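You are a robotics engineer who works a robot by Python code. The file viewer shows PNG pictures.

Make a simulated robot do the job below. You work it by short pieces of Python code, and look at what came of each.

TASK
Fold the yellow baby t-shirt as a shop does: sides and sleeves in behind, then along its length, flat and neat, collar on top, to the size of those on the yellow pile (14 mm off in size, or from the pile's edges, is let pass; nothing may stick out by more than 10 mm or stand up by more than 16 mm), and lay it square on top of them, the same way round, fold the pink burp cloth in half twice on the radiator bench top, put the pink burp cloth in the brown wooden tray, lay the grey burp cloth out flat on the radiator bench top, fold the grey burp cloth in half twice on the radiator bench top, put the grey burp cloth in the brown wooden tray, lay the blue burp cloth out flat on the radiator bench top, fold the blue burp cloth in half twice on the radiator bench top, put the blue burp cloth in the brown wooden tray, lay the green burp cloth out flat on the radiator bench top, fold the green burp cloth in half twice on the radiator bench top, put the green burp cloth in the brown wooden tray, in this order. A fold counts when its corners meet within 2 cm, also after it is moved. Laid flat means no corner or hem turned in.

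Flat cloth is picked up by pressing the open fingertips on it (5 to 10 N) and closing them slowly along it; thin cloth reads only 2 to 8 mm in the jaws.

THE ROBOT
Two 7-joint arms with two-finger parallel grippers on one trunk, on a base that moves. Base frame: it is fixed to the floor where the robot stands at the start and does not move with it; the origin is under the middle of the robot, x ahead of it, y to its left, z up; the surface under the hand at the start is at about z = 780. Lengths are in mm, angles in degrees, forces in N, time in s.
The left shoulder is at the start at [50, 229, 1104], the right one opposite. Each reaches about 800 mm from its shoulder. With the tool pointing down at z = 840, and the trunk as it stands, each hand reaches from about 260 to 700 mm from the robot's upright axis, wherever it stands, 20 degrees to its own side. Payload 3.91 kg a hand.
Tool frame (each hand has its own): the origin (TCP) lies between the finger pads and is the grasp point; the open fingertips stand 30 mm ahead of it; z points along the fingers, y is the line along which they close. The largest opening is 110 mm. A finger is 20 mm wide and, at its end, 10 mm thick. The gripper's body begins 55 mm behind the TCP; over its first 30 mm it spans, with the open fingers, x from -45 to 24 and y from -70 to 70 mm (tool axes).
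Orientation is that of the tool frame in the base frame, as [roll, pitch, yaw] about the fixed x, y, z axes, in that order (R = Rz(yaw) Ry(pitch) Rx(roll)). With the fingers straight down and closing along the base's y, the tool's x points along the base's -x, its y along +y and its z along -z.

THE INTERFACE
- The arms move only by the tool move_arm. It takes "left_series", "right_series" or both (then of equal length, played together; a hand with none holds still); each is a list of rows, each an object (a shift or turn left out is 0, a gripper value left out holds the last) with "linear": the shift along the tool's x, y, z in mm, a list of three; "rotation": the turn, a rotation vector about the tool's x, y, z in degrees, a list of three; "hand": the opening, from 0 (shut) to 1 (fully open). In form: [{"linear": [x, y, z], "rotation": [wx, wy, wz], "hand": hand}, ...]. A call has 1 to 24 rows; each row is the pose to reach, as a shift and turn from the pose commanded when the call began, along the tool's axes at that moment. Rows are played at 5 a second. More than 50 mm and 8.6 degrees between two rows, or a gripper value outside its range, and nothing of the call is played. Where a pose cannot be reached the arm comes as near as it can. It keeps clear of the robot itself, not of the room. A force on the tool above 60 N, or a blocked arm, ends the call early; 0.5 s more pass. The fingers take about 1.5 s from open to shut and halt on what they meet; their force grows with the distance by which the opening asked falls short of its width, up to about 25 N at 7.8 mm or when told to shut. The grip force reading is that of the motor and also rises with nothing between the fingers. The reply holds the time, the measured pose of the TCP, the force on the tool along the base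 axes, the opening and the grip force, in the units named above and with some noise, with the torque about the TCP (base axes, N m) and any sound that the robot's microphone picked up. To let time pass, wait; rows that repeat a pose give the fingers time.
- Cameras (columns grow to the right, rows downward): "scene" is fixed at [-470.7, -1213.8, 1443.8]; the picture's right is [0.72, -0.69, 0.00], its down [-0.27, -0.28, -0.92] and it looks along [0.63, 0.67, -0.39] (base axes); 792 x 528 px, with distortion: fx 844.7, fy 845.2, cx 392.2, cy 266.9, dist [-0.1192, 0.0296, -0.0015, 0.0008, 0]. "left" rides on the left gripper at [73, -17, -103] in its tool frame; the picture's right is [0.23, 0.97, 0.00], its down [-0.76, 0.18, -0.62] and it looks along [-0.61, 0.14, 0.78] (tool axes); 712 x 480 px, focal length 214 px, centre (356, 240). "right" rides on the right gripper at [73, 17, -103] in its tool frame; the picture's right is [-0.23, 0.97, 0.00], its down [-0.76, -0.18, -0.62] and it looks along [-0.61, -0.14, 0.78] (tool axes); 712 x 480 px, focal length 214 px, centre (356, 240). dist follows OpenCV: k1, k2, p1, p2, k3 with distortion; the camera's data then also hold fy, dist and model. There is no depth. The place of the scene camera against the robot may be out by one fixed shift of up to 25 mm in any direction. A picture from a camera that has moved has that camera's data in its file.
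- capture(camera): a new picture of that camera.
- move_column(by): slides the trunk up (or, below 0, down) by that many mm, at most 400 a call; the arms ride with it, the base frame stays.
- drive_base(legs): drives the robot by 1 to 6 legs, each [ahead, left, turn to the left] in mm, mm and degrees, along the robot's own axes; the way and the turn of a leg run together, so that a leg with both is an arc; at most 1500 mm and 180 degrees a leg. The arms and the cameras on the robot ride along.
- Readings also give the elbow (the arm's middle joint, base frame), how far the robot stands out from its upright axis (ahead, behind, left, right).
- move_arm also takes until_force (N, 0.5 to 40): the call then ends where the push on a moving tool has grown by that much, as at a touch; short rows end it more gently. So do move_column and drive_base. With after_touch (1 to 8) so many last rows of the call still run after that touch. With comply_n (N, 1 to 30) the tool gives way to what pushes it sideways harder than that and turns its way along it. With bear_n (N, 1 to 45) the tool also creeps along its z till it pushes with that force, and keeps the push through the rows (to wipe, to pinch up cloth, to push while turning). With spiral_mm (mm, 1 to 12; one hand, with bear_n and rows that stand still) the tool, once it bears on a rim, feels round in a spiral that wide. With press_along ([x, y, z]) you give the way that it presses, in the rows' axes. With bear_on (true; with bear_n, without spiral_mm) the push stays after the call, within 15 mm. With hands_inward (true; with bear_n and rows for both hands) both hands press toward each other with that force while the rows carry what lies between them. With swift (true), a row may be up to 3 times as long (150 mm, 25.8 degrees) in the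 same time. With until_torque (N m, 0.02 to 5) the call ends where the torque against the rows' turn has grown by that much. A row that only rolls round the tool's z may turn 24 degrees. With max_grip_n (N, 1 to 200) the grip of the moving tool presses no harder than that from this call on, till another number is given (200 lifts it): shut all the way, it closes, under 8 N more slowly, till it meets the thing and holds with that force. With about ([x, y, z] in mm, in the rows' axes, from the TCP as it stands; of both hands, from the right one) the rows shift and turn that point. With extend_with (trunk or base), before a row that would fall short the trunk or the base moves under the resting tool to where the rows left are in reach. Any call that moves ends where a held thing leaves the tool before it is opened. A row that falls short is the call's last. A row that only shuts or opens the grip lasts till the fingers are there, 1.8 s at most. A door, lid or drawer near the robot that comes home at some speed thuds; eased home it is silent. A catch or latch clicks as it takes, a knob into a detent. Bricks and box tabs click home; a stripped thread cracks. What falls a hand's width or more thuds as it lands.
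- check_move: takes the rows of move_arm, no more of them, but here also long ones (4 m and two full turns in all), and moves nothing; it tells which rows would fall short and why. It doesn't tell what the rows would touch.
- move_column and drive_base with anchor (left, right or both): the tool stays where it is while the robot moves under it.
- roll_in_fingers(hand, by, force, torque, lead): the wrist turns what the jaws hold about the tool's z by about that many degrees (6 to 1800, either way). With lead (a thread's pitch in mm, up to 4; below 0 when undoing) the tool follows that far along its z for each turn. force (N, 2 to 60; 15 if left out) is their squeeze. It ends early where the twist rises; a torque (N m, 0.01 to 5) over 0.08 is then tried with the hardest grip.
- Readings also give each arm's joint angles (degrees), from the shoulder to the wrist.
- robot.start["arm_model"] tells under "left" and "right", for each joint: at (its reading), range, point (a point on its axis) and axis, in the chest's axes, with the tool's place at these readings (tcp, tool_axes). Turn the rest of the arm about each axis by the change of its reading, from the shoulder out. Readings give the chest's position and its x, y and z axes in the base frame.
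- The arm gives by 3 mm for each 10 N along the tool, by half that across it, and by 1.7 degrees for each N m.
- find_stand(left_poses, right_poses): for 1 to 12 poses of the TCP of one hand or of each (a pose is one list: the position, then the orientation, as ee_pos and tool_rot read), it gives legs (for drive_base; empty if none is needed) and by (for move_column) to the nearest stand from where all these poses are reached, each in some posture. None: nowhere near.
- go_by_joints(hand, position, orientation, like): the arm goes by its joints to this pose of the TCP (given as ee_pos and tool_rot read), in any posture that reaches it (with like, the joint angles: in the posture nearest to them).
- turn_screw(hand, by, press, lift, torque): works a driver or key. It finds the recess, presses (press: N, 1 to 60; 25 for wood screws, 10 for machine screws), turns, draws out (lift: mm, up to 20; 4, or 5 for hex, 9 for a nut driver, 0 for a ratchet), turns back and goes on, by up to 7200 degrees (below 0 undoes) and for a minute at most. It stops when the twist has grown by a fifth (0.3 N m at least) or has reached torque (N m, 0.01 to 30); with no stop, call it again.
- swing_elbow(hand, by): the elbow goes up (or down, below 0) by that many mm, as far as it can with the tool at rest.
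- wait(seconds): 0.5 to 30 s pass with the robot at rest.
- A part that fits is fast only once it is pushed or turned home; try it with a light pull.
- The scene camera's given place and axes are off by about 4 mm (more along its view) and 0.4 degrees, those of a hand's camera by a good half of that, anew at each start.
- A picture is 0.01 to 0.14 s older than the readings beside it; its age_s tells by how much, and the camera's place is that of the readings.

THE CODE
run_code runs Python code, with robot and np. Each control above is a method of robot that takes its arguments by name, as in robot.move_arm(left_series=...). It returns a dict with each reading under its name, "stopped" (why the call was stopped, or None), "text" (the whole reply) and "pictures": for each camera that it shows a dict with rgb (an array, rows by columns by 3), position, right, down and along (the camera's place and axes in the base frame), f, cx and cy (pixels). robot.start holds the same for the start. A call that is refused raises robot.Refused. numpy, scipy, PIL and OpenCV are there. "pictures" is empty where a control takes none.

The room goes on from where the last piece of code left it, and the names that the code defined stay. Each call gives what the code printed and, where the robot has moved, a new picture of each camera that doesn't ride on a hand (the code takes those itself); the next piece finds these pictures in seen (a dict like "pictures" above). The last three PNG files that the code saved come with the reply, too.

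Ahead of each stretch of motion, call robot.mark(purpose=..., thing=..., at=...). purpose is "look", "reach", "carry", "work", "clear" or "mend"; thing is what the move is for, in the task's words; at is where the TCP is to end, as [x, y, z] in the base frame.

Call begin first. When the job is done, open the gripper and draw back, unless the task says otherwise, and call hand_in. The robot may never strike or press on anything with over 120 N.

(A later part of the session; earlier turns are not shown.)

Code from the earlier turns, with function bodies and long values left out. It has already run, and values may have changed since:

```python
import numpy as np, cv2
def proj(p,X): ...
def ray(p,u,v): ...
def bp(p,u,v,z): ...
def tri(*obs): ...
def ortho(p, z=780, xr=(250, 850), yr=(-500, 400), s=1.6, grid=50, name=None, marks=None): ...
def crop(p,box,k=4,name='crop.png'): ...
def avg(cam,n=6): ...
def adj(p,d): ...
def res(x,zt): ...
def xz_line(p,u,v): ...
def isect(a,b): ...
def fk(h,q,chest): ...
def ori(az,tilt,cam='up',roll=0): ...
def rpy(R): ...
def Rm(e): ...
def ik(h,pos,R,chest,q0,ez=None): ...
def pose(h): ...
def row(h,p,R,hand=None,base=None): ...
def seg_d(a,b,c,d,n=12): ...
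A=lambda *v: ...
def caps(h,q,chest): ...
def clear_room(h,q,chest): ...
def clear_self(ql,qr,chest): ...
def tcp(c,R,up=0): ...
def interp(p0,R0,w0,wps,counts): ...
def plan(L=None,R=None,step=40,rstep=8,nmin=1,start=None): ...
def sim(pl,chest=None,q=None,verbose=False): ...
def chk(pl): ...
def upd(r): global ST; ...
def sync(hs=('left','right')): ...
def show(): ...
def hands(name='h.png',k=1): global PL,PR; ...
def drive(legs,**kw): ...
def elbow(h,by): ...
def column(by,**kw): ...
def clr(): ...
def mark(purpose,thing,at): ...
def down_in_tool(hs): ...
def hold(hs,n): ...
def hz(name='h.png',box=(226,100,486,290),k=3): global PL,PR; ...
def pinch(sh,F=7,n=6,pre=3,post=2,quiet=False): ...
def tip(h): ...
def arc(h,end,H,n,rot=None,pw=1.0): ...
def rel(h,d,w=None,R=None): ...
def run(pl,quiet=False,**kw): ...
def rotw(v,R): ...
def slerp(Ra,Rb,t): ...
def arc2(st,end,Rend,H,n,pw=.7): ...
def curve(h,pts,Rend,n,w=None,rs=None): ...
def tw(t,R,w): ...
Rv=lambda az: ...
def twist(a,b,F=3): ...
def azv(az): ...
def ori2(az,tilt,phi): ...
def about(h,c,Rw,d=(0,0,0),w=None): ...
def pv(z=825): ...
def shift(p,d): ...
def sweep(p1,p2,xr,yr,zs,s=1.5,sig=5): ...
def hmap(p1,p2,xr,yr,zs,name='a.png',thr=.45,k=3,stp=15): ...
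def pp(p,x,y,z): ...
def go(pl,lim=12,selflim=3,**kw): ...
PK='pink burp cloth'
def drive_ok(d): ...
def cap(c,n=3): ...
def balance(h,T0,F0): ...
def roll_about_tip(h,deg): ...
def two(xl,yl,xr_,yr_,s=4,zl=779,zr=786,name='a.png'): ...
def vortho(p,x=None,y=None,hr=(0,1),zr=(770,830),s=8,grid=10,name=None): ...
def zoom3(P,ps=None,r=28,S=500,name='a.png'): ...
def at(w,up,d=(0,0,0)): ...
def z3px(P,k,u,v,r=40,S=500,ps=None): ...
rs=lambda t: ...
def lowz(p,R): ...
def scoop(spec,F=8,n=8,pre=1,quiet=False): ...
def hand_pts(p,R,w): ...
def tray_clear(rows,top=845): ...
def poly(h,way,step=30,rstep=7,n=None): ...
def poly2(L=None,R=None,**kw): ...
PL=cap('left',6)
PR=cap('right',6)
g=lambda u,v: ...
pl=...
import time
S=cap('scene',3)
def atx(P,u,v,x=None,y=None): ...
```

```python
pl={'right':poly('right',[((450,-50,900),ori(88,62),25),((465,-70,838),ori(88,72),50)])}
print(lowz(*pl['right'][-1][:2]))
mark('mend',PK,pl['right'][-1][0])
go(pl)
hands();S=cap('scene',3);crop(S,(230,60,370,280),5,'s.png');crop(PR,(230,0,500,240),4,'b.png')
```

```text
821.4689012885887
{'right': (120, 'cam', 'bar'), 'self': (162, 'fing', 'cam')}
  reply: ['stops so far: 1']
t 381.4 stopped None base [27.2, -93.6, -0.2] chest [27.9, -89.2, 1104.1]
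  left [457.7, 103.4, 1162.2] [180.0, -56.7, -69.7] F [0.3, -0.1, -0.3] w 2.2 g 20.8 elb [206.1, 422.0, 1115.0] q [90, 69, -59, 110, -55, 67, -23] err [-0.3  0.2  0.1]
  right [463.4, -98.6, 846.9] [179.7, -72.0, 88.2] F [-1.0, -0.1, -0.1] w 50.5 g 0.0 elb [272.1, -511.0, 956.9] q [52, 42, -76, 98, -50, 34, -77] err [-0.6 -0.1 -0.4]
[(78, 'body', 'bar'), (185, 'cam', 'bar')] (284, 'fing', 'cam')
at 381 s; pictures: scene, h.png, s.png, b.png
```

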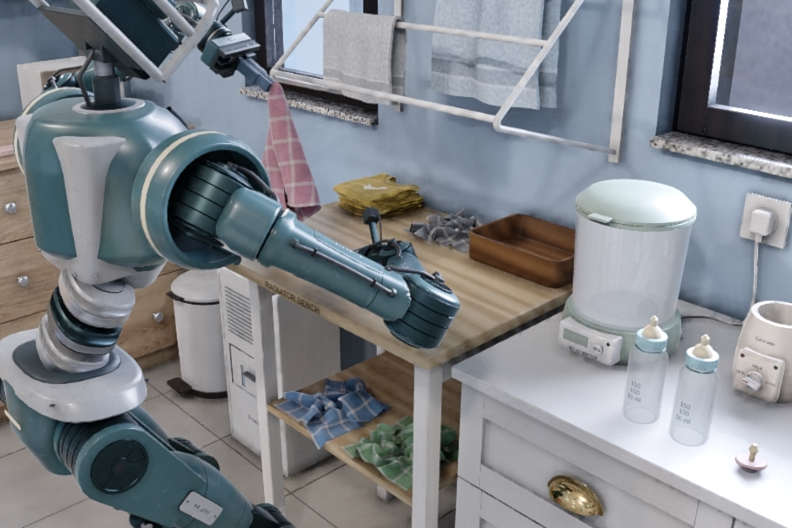

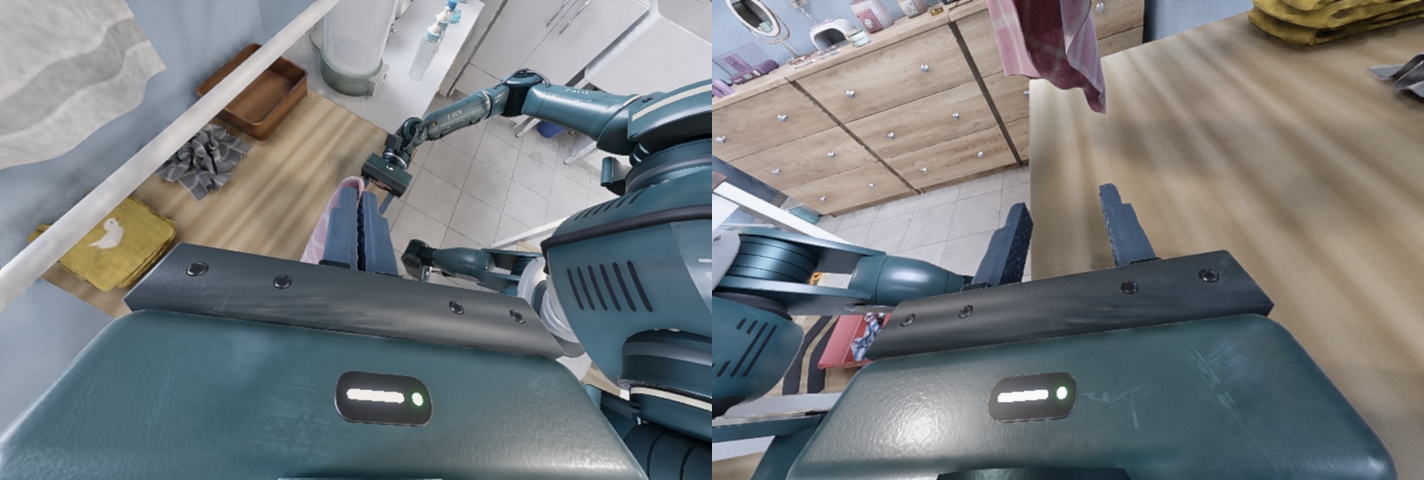

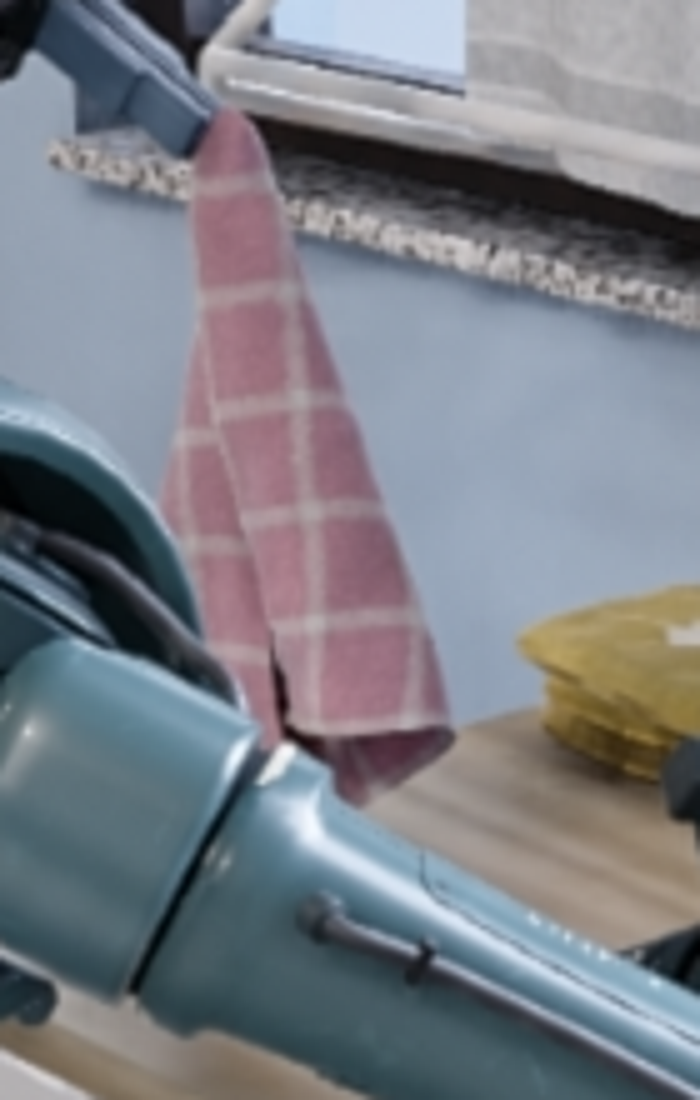

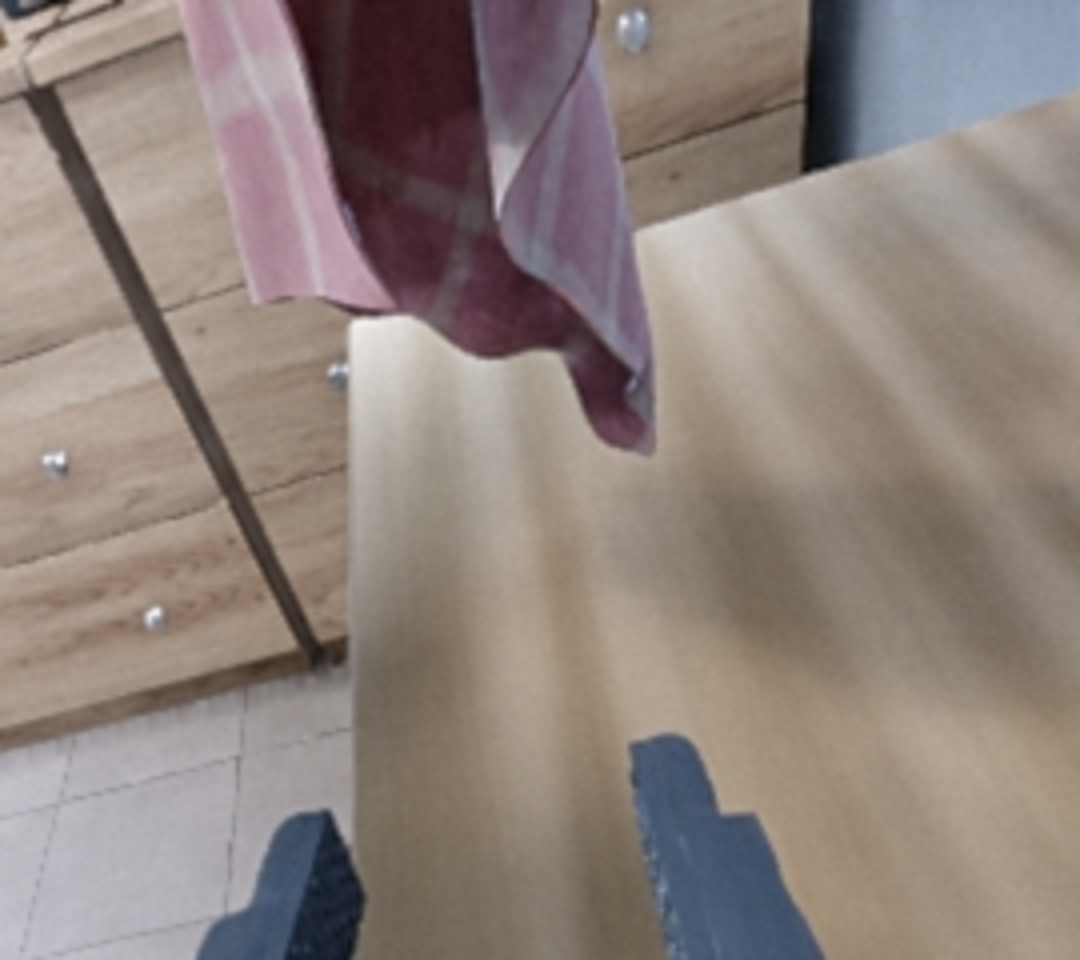

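```python
S0=S
print('bottom',tri((PR,392.5,113),(S,296,249)))
print('loop',tri((PR,294,76),(S,268,236)))
print('L4?',tri((PR,329,76),(S,280,233)))
o,d=ray(PR,329,76)
for t in range(150,300,15):
    p=o+t*d;print(t,p.round(),round(np.linalg.norm(p-tip('left'))),np.round(proj(S,p)))
crop(PR,(270,0,410,125),8,'b.png')
```

```text
bottom (array([527.3, 109.6, 797.8]), [1.9, 1.9])
loop (array([430.2,  69.2, 870.2]), [8.2, 8.2])
L4? (array([462.4,  73.1, 864. ]), [5.2, 5.2])
150 [471. -32. 903.] 267 [315. 224.]
165 [470. -17. 898.] 266 [310. 225.]
180 [469.  -3. 894.] 265 [305. 225.]
195 [468.  11. 889.] 266 [300. 226.]
210 [467.  25. 884.] 267 [296. 226.]
225 [466.  40. 880.] 269 [291. 227.]
240 [465.  54. 875.] 271 [286. 227.]
255 [464.  68. 871.] 275 [282. 228.]
270 [463.  83. 866.] 279 [277. 228.]
285 [462.  97. 862.] 284 [273. 228.]
at 381 s; pictures: b.png
```

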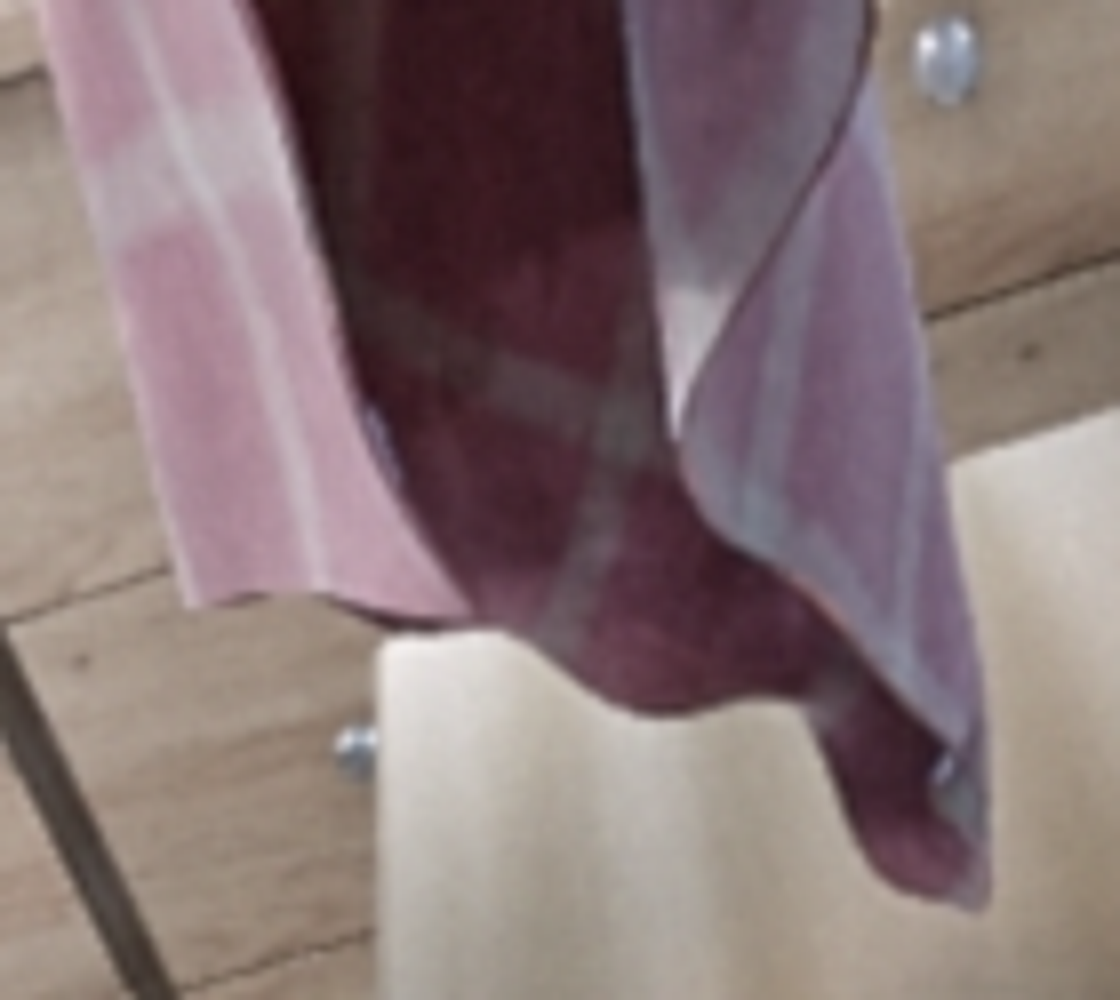

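```python
pl={'left':poly('left',[((462,70,1195),ori(-70,60),0)],step=18)}
mark('mend',PK,pl['left'][-1][0])
go(pl,quiet=True);time.sleep(2.5)
hands();S=cap('scene',3);crop(S,(240,150,340,260),9,'s.png');crop(PR,(260,0,420,110),7,'b.png')
```

```text
{'left': (87, 'body', 'bar'), 'self': (292, 'fing', 'cam')}
  reply: ['stops so far: 1']
at 384 s; pictures: scene, h.png, s.png, b.png
```

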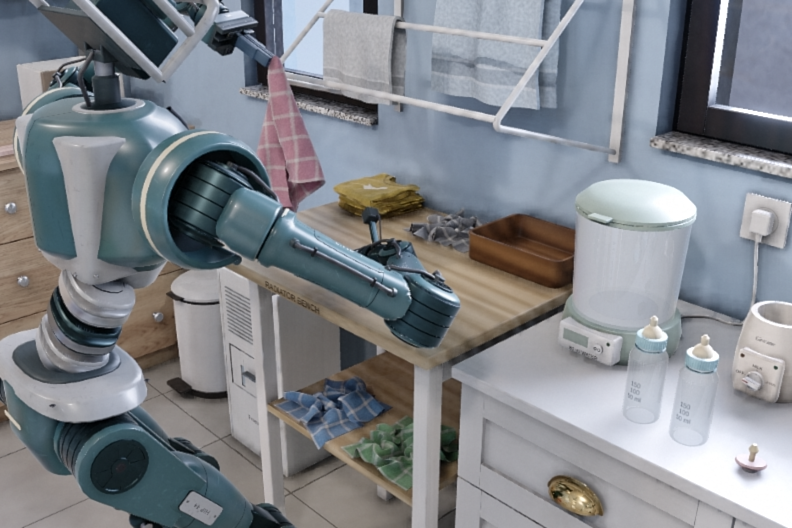

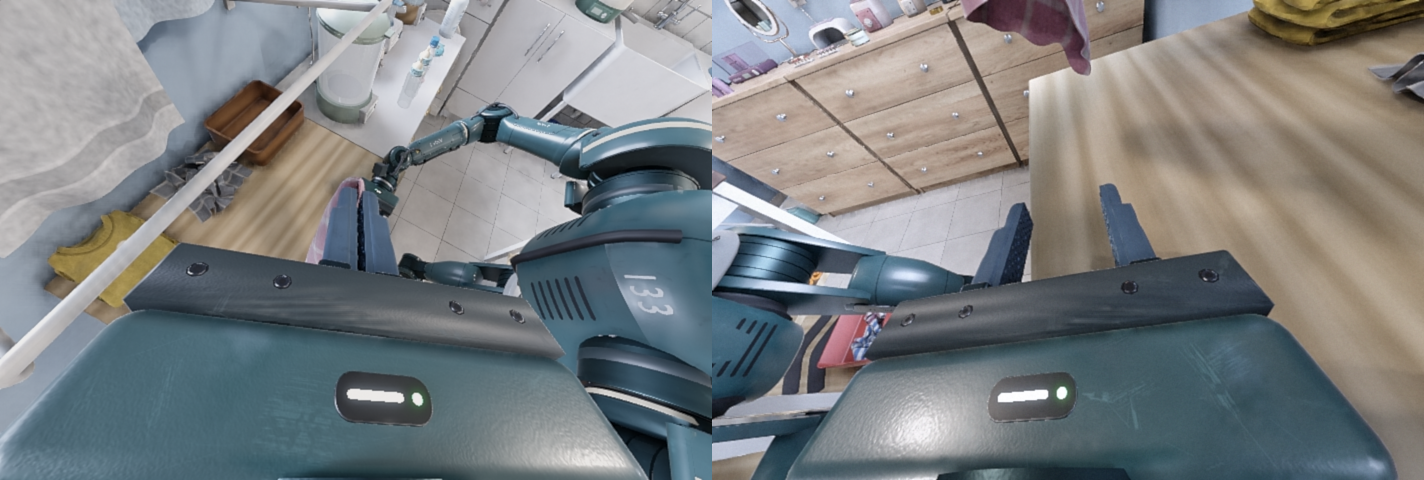

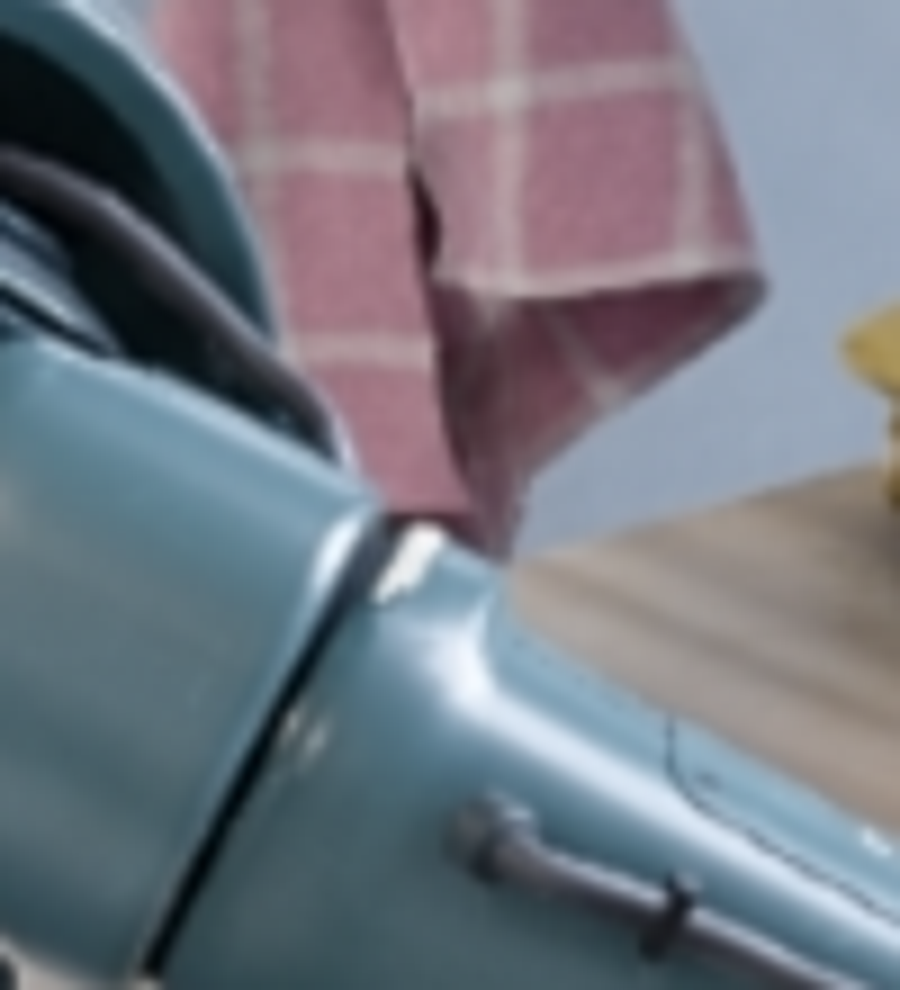

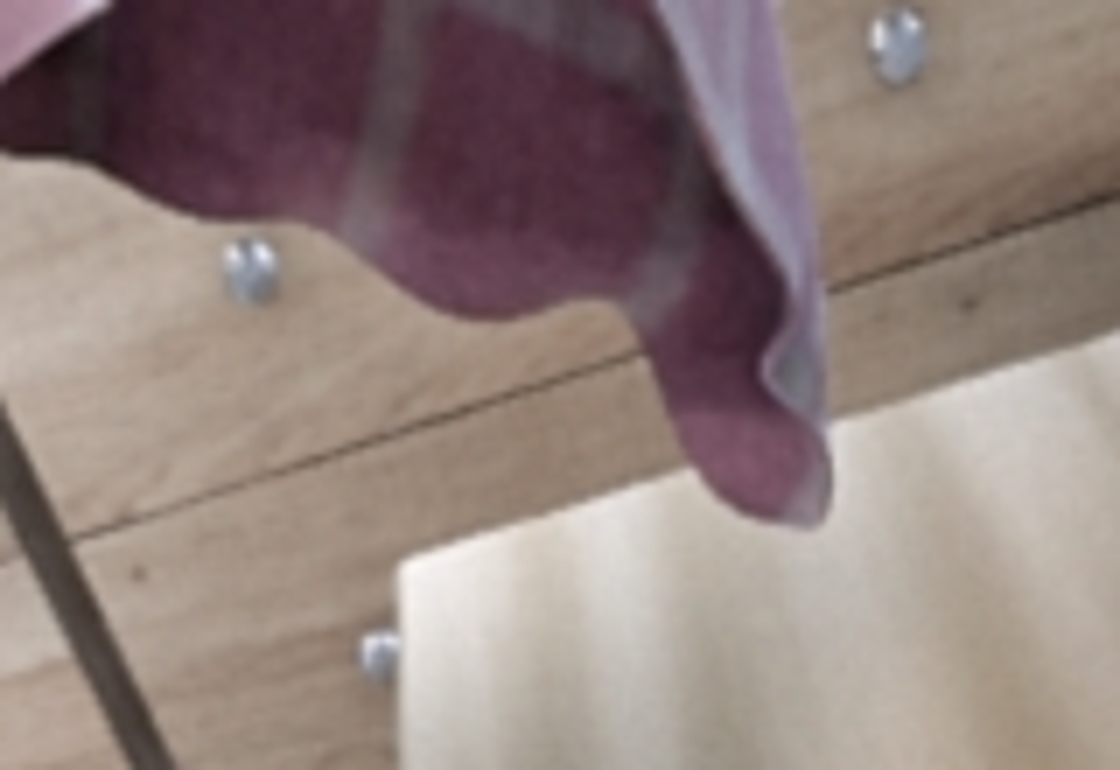

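```python
os_,ds=ray(S,292.0,207.2)
for y in(-20,0,20,40,60):
    p=os_+ds*(y-os_[1])/ds[1];print(p.round(),round(np.linalg.norm(p-tip('left'))),np.round(proj(PR,p)))
print('L3',tri((PR,376,75),(S,294,222)))
print('shifted ray',[(o+t*d+A(-5,-10,49)).round() for t in(195,210,225,240)])
crop(PR,(230,0,330,50),10,'b.png')
```

```text
[426. -20. 945.] 269 [204. -13.]
[441.   0. 936.] 269 [253.  -5.]
[456.  20. 928.] 272 [289.   1.]
[471.  40. 919.] 277 [318.   6.]
[486.  60. 911.] 285 [340.  10.]
L3 (array([509.9,  87.3, 860. ]), [6.1, 6.1])
shifted ray [array([463.,   1., 938.]), array([462.,  15., 933.]), array([461.,  30., 929.]), array([460.,  44., 924.])]
at 384 s; pictures: b.png
```

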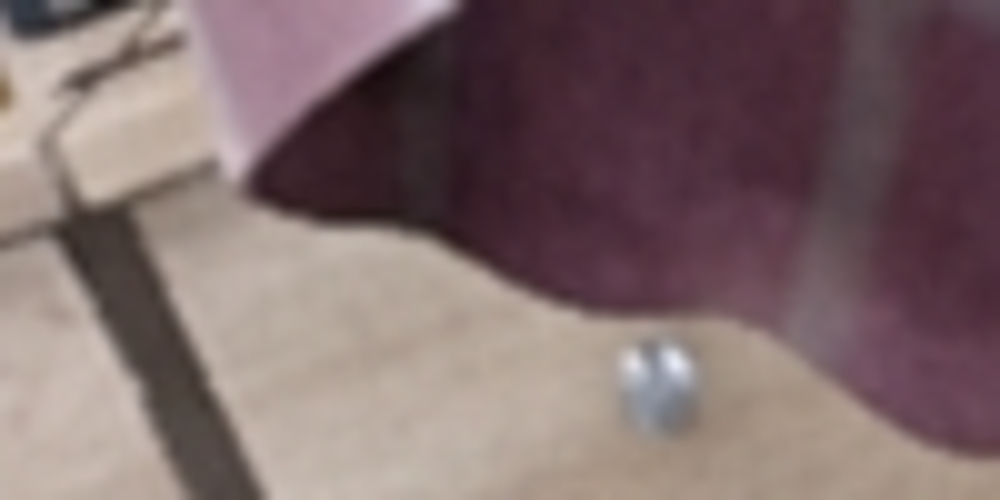

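```python
Rr=ori(112,72)
t=A(450,12,938)-35*Rr[:,2]
pl={'right':poly('right',[(t,Rr,46)],step=28)}
mark('reach',PK,pl['right'][-1][0])
PRa=PR
go(pl,quiet=True)
hands();S=cap('scene',3);crop(PR,(230,20,470,240),4,'b.png');show()
```

```text
{'right': (70, 'cam', 'bar'), 'self': (193, 'fing', 'cam')}
  reply: ['stops so far: 1']
t 385.3 stopped None base [27.2, -93.6, -0.2] chest [27.9, -89.4, 1104.0]
  left [452.7, 94.2, 1210.3] [-179.6, -60.0, -70.3] F [-0.1, -0.2, -0.5] w 2.2 g 20.3 elb [220.1, 414.9, 1126.0] q [94, 65, -56, 108, -54, 69, -19] err [-0.4 -0.2  0.3]
  right [472.6, -45.8, 958.7] [-179.8, -71.7, 111.9] F [-0.9, 0.4, -0.2] w 47.5 g 0.0 elb [346.0, -441.9, 1006.9] q [69, 27, -74, 83, -42, 62, -76] err [-0.6 -0.5  0.6]
at 386 s; pictures: scene, h.png, b.png
```

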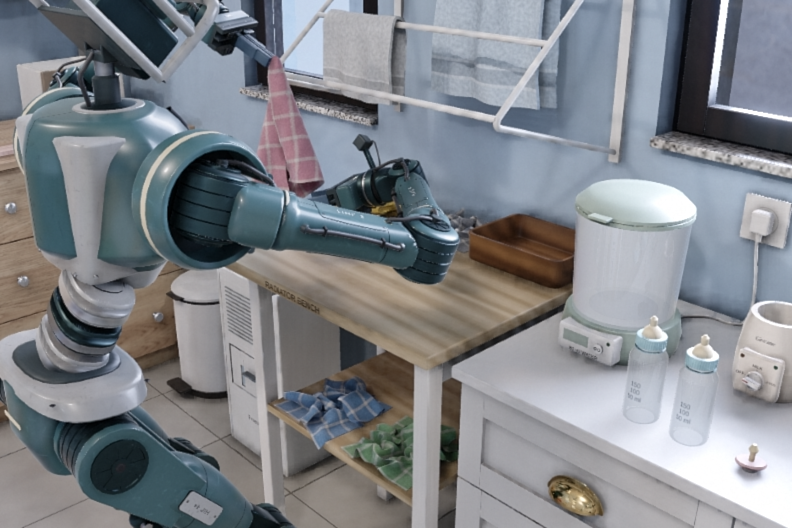

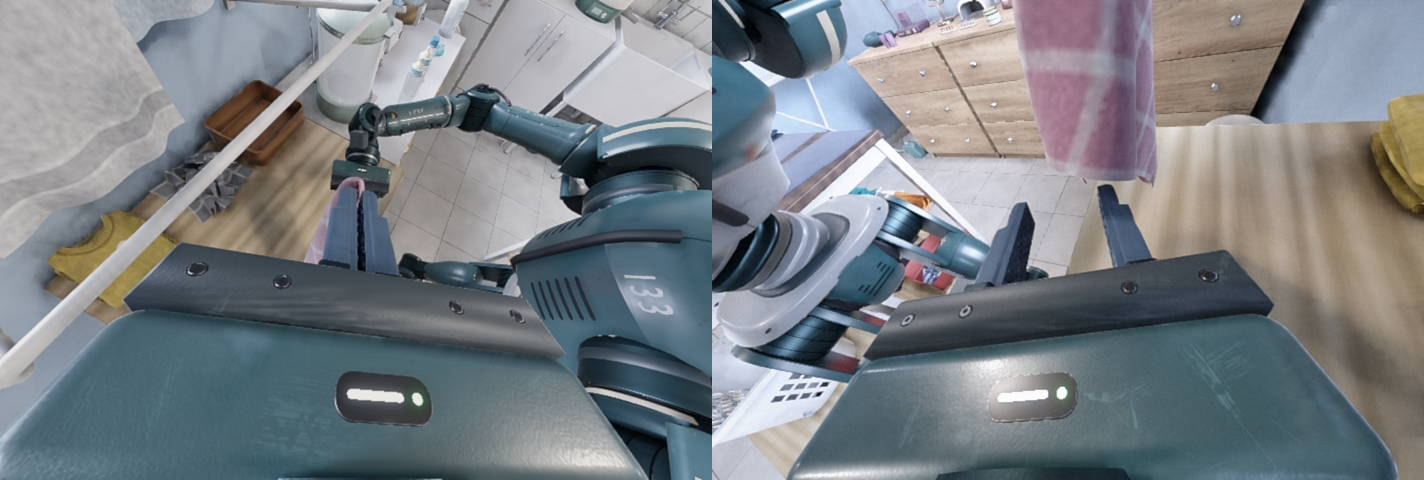

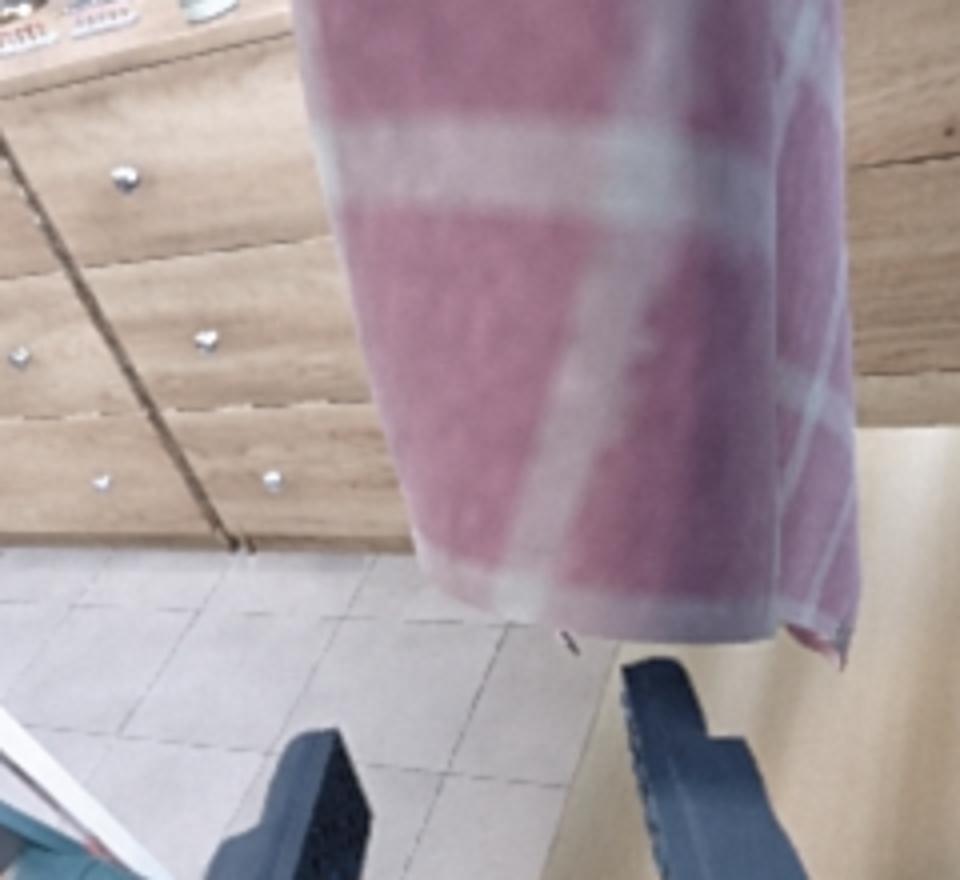

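```python
o2,d2=ray(PR,374.5,183.7)
print(tri((PR,374.5,183.7),(S,292,207.2)))
print('L2',tri((PR,336,162),(S,288.5,181)), 'hem',tri((PR,420,178),(S,324,181)))
p,R=pose('right')
X=tri((PR,374.5,183.7),(S,292,207.2))[0];print('tool',(R.T@(X-p)).round(1))
for t in(150,165,180,195):print((o2+t*d2).round(),(R.T@(o2+t*d2-p)).round(1))
```

```text
(array([462.3,  29. , 924.2]), [0.4, 0.4])
L2 (array([446.2,   6.6, 977.3]), [9.1, 9.1]) hem (array([507.6, -16.8, 977.2]), [0.6, 0.6])
tool [-9.8 18.6 80.3]
[477.  -5. 959.] [11.3 19.1 34.4]
[472.   5. 948.] [ 5.2 18.9 48.1]
[468.  15. 938.] [-1.  18.8 61.8]
[464.  25. 928.] [-7.1 18.7 75.4]
at 386 s; pictures: none, as the robot has not moved
```

```python
Rr=ori(112,80)
t=X+30*azv(112)+A(0,0,11)-5*Rr[:,1]
print(t,Rr[:,1])
pl={'right':poly('right',[(t-32*Rr[:,2],Rr,46),(t,Rr,44)],step=16)}
pl['right']+=[(pl['right'][-1][0],Rr,0)]*2
mark('reach',PK,pl['right'][-1][0])
go(pl,quiet=True)
hands();S=cap('scene',2);crop(PR,(230,20,470,240),4,'b.png');show()
```

```text
[446.42588292  54.94248267 935.2       ] [9.27183855e-01 3.74606593e-01 6.93889390e-18]
{'right': (76, 'cam', 'bar'), 'self': (169, 'fing', 'cam')}
  reply: ['stops so far: 1']
t 388.0 stopped None base [27.2, -93.6, -0.2] chest [27.9, -89.3, 1104.0]
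  left [452.9, 94.5, 1210.1] [-179.6, -60.0, -70.2] F [0.1, -0.4, -0.5] w 2.2 g 20.4 elb [220.1, 414.9, 1126.0] q [94, 65, -56, 108, -54, 69, -19] err [-0.2  0.1  0.1]
  right [457.4, 27.4, 940.2] [179.3, -79.9, 112.7] F [-0.9, 0.4, -0.1] w 2.0 g 25.3 elb [348.9, -388.1, 969.9] q [63, 16, -73, 78, -41, 56, -80] err [-0.1 -0.1 -0.2]
at 389 s; pictures: scene, h.png, b.png
```

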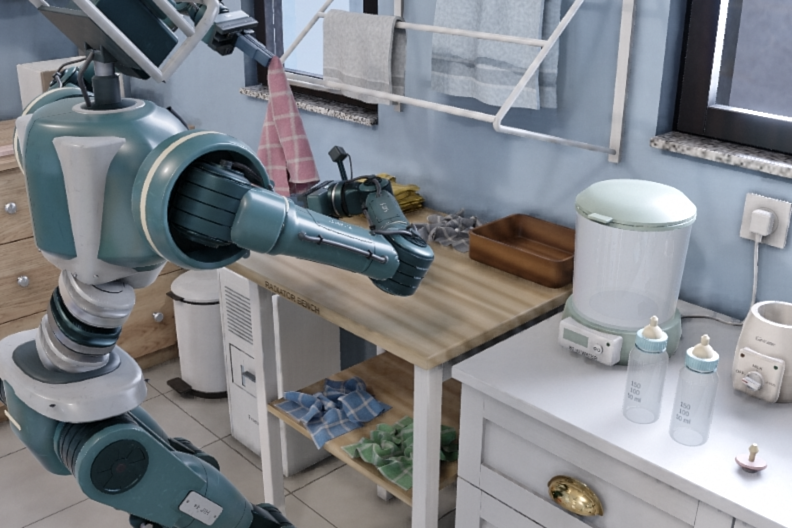

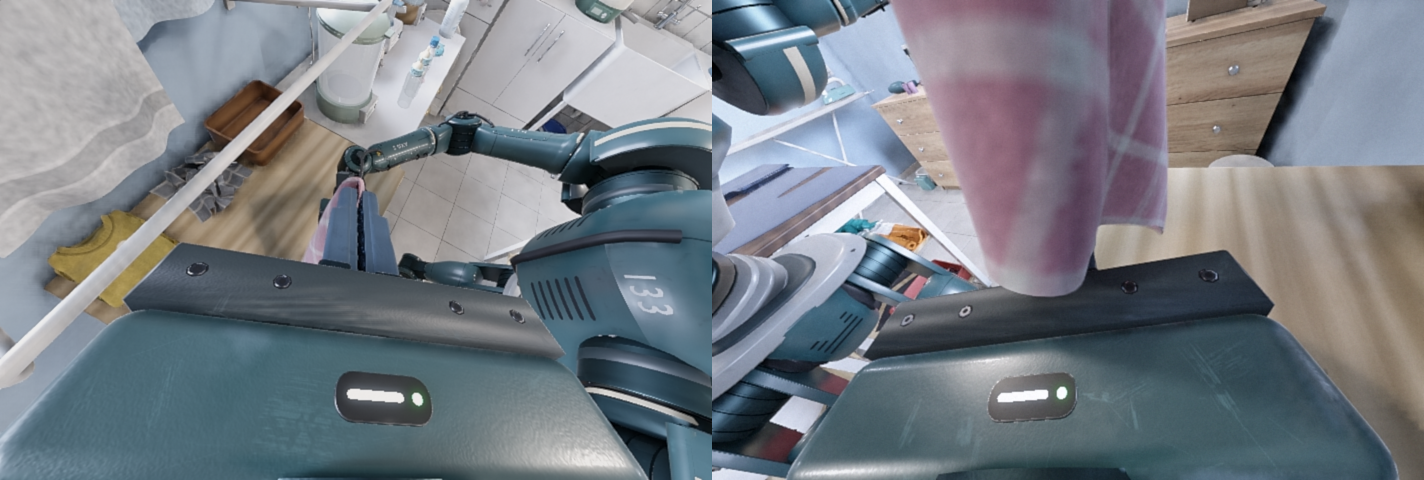

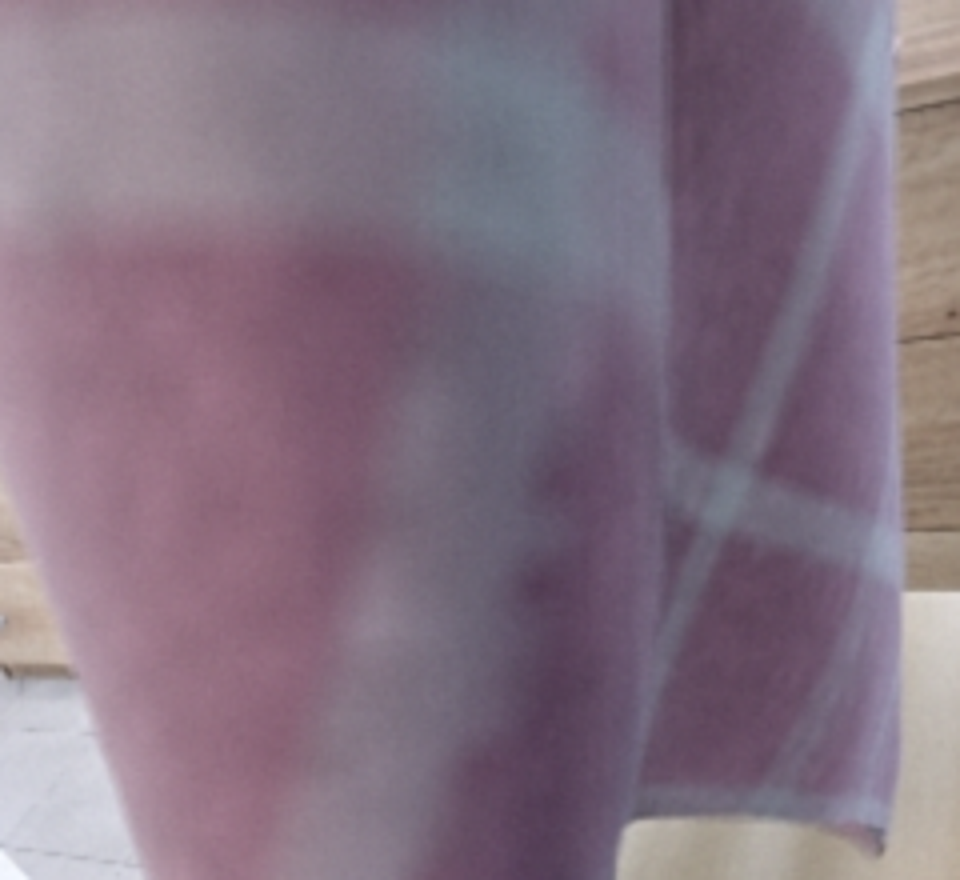

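```python
pl=poly2(L=[((472,70,1185),ori(-70,60),0),((455,85,1140),ori(-70,56),0),((385,108,1045),ori(-75,50),0)],
         R=[((378,45,950),ori(108,72),0),((358,-45,990),ori(100,55),0),((385,-168,1050),ori(88,32),0)],step=32)
for i in range(len(pl['left'])):
    a=pl['left'][i];b=pl['right'][i];print(round(np.linalg.norm(a[0]+30*a[1][:,2]-b[0]-30*b[1][:,2])),end=' ')
mark('carry',PK,pl['right'][-1][0])
go(pl)
hands();S=cap('scene',2);crop(S,(170,60,470,360),3,'s.png')
```

```text
250 235 216 202 199 201 210 226 249 276 {'left': (86, 'body', 'bar'), 'right': (111, 'body', 'bar'), 'self': (122, 'fing', 'cam')}
  reply: ['stops so far: 1']
t 392.7 stopped None base [27.2, -93.6, -0.2] chest [27.9, -89.2, 1104.3]
  left [378.6, 129.9, 1064.6] [179.9, -49.9, -75.2] F [0.2, -1.9, 0.0] w 2.2 g 20.5 elb [113.2, 448.0, 1107.0] q [78, 87, -59, 127, -51, 63, -37] err [-0.5 -0.3  0.3]
  right [383.9, -183.6, 1075.2] [180.0, -31.9, 87.8] F [-0.3, 1.4, -0.9] w 2.0 g 24.8 elb [259.9, -555.0, 1188.9] q [115, 54, -92, 122, -57, 68, -20] err [-0.5  0.3 -0.2]
[(136, 'body', 'bar'), (112, 'body', 'bar')] (245, 'fing', 'fing')
at 394 s; pictures: scene, h.png, s.png
```

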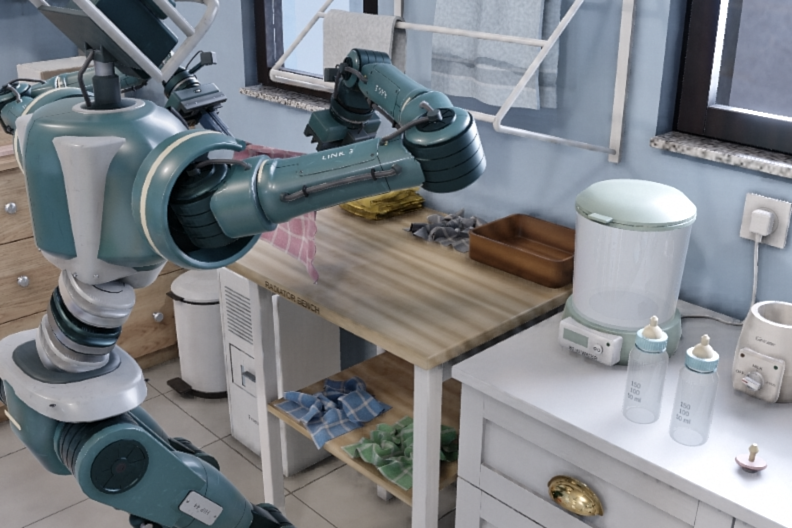

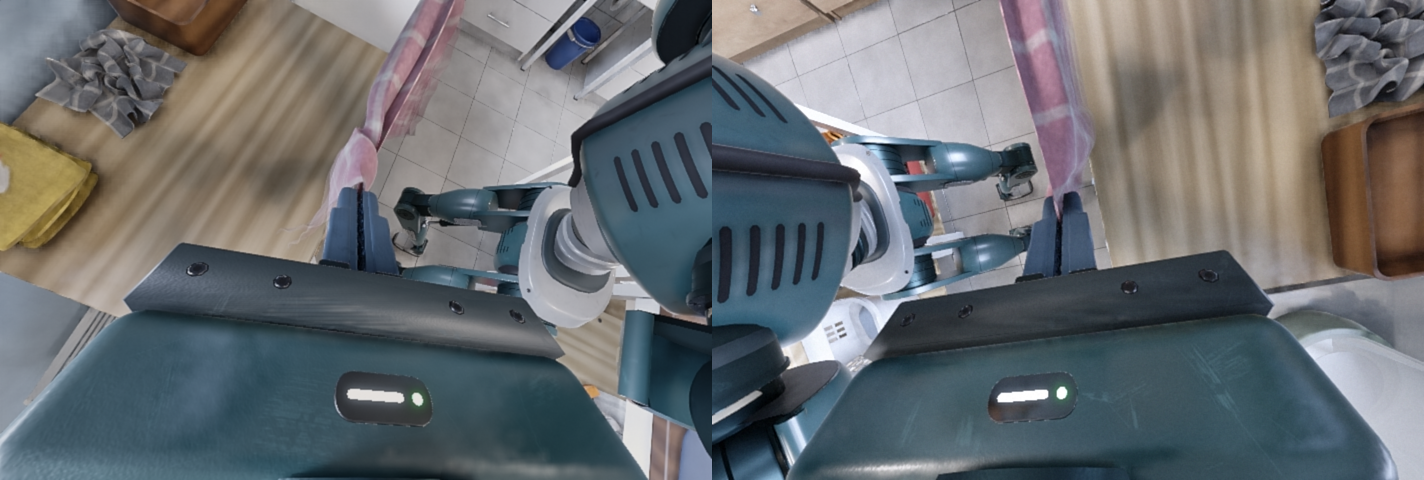

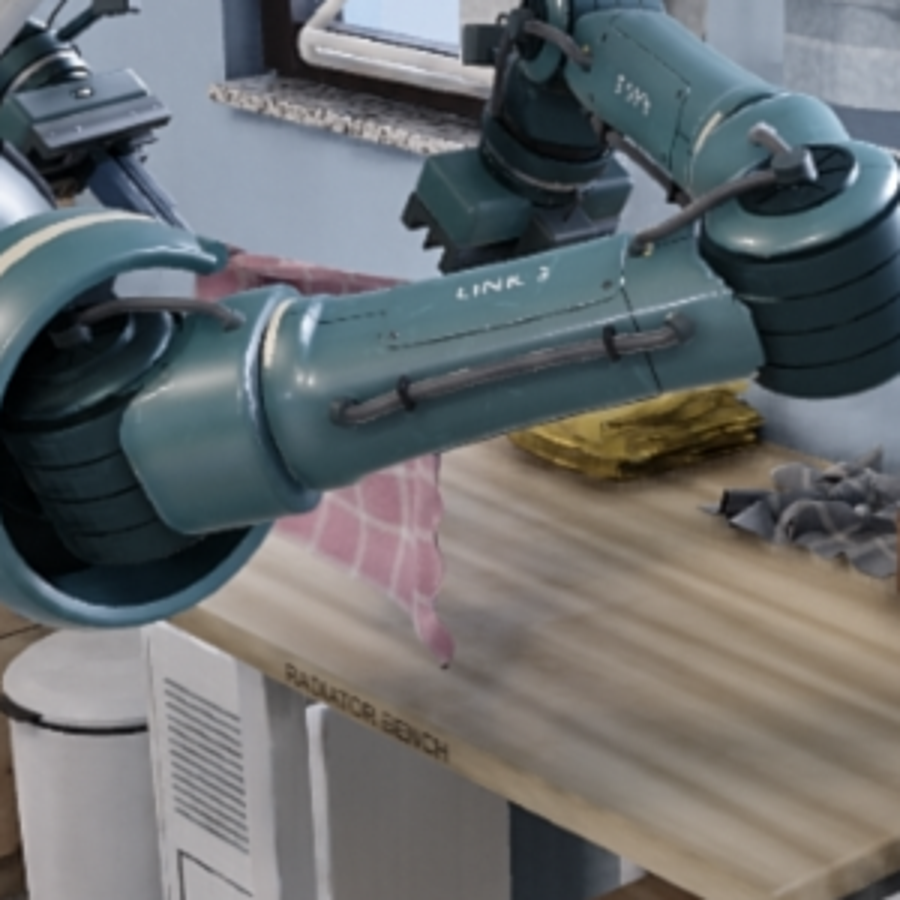

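```python
def lay_path(yl,yr,xe,RL0,RL1,RR0,RR1,x0=376):
    W=[(x0,975,0),(455,938,.25),(555,868,.6),(xe-45,812,.9),(xe,795,1)]
    L=[((x,yl,z),slerp(RL0,RL1,f),0) for x,z,f in W];R_=[((x+4,yr,z+7),slerp(RR0,RR1,f),0) for x,z,f in W]
    return poly2(L=L,R=R_,step=26)
pl=lay_path(108,-166,680,ori(-75,50),ori(-66,42),ori(86,34),ori(76,30))
print(len(pl['left']))
mark('work',PK,pl['right'][-1][0])
go(pl)
hands();S=cap('scene',2);crop(S,(250,150,520,330),4,'s.png')
```

```text
17
{'left': (78, 'wrist', 'lstrut'), 'right': (31, 'wrist', 'bar'), 'self': (241, 'fing', 'fing')}
  reply: ['stops so far: 1']
t 399.0 stopped None base [27.2, -93.6, -0.2] chest [27.7, -89.2, 1104.4]
  left [671.1, 125.1, 817.3] [179.8, -42.0, -66.1] F [0.0, -1.0, 0.3] w 2.2 g 20.5 elb [330.0, 296.0, 1012.1] q [69, 34, -75, 49, -67, 58, -66] err [-0.7 -1.2  0. ]
  right [679.9, -179.4, 828.4] [179.8, -30.3, 76.3] F [-0.1, -0.1, -0.5] w 2.0 g 24.5 elb [379.9, -372.1, 1055.2] q [81, 14, -97, 37, -61, 61, -62] err [-0.5  1.2  0.4]
[(97, 'wrist', 'lstrut'), (71, 'fore', 'bar')] (238, 'fing', 'fing')
at 399 s; pictures: scene, h.png, s.png
```

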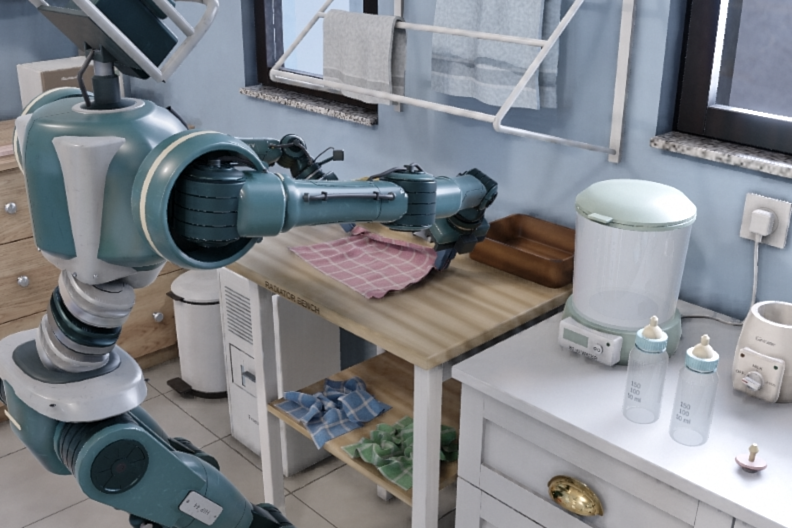

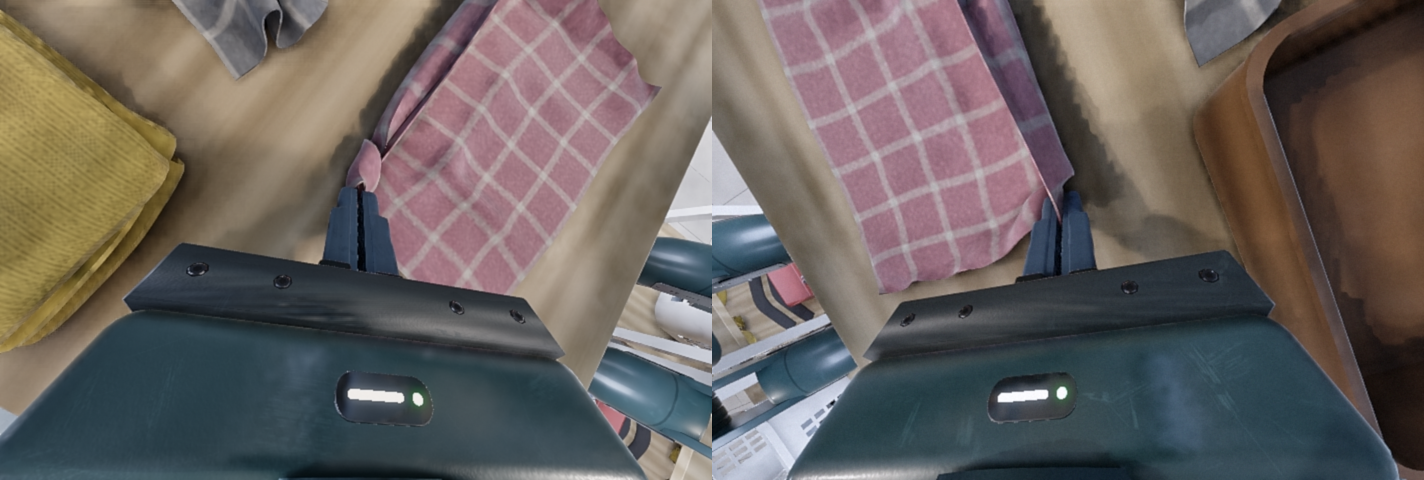

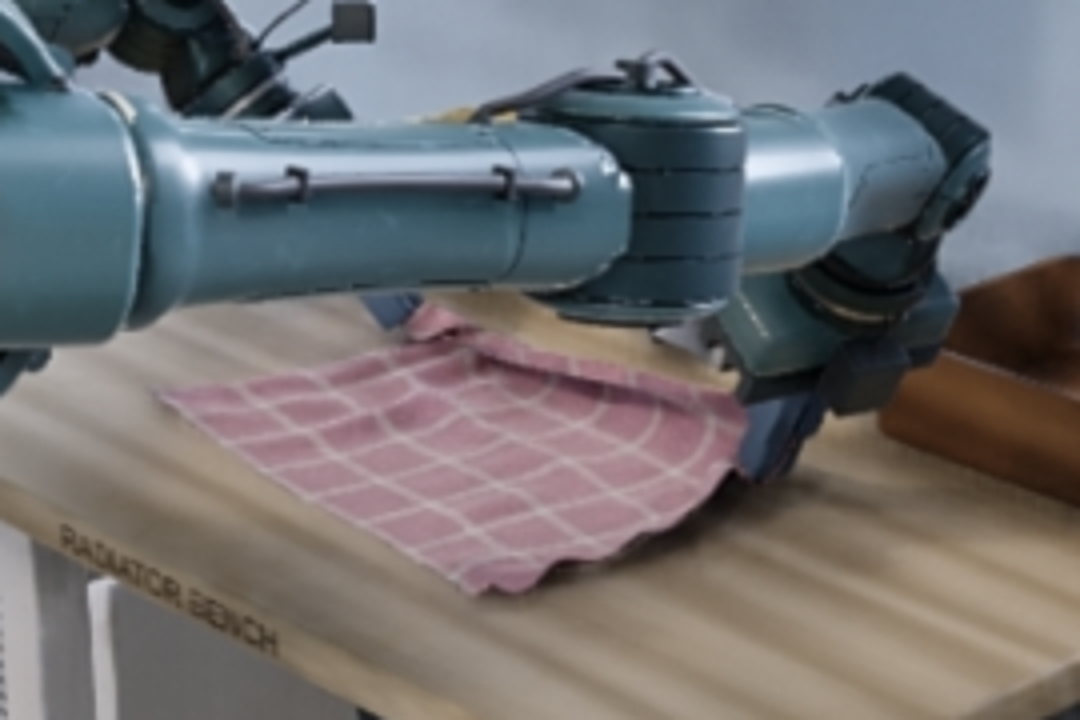

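```python
hands();crop(PL,(310,20,510,230),5,'a.png');crop(PR,(230,40,420,250),5,'b.png')
print(tip('left'),tip('right'))
```

```text
[680. 108. 795.] [ 684. -166.  802.]
at 399 s; pictures: h.png, a.png, b.png
```

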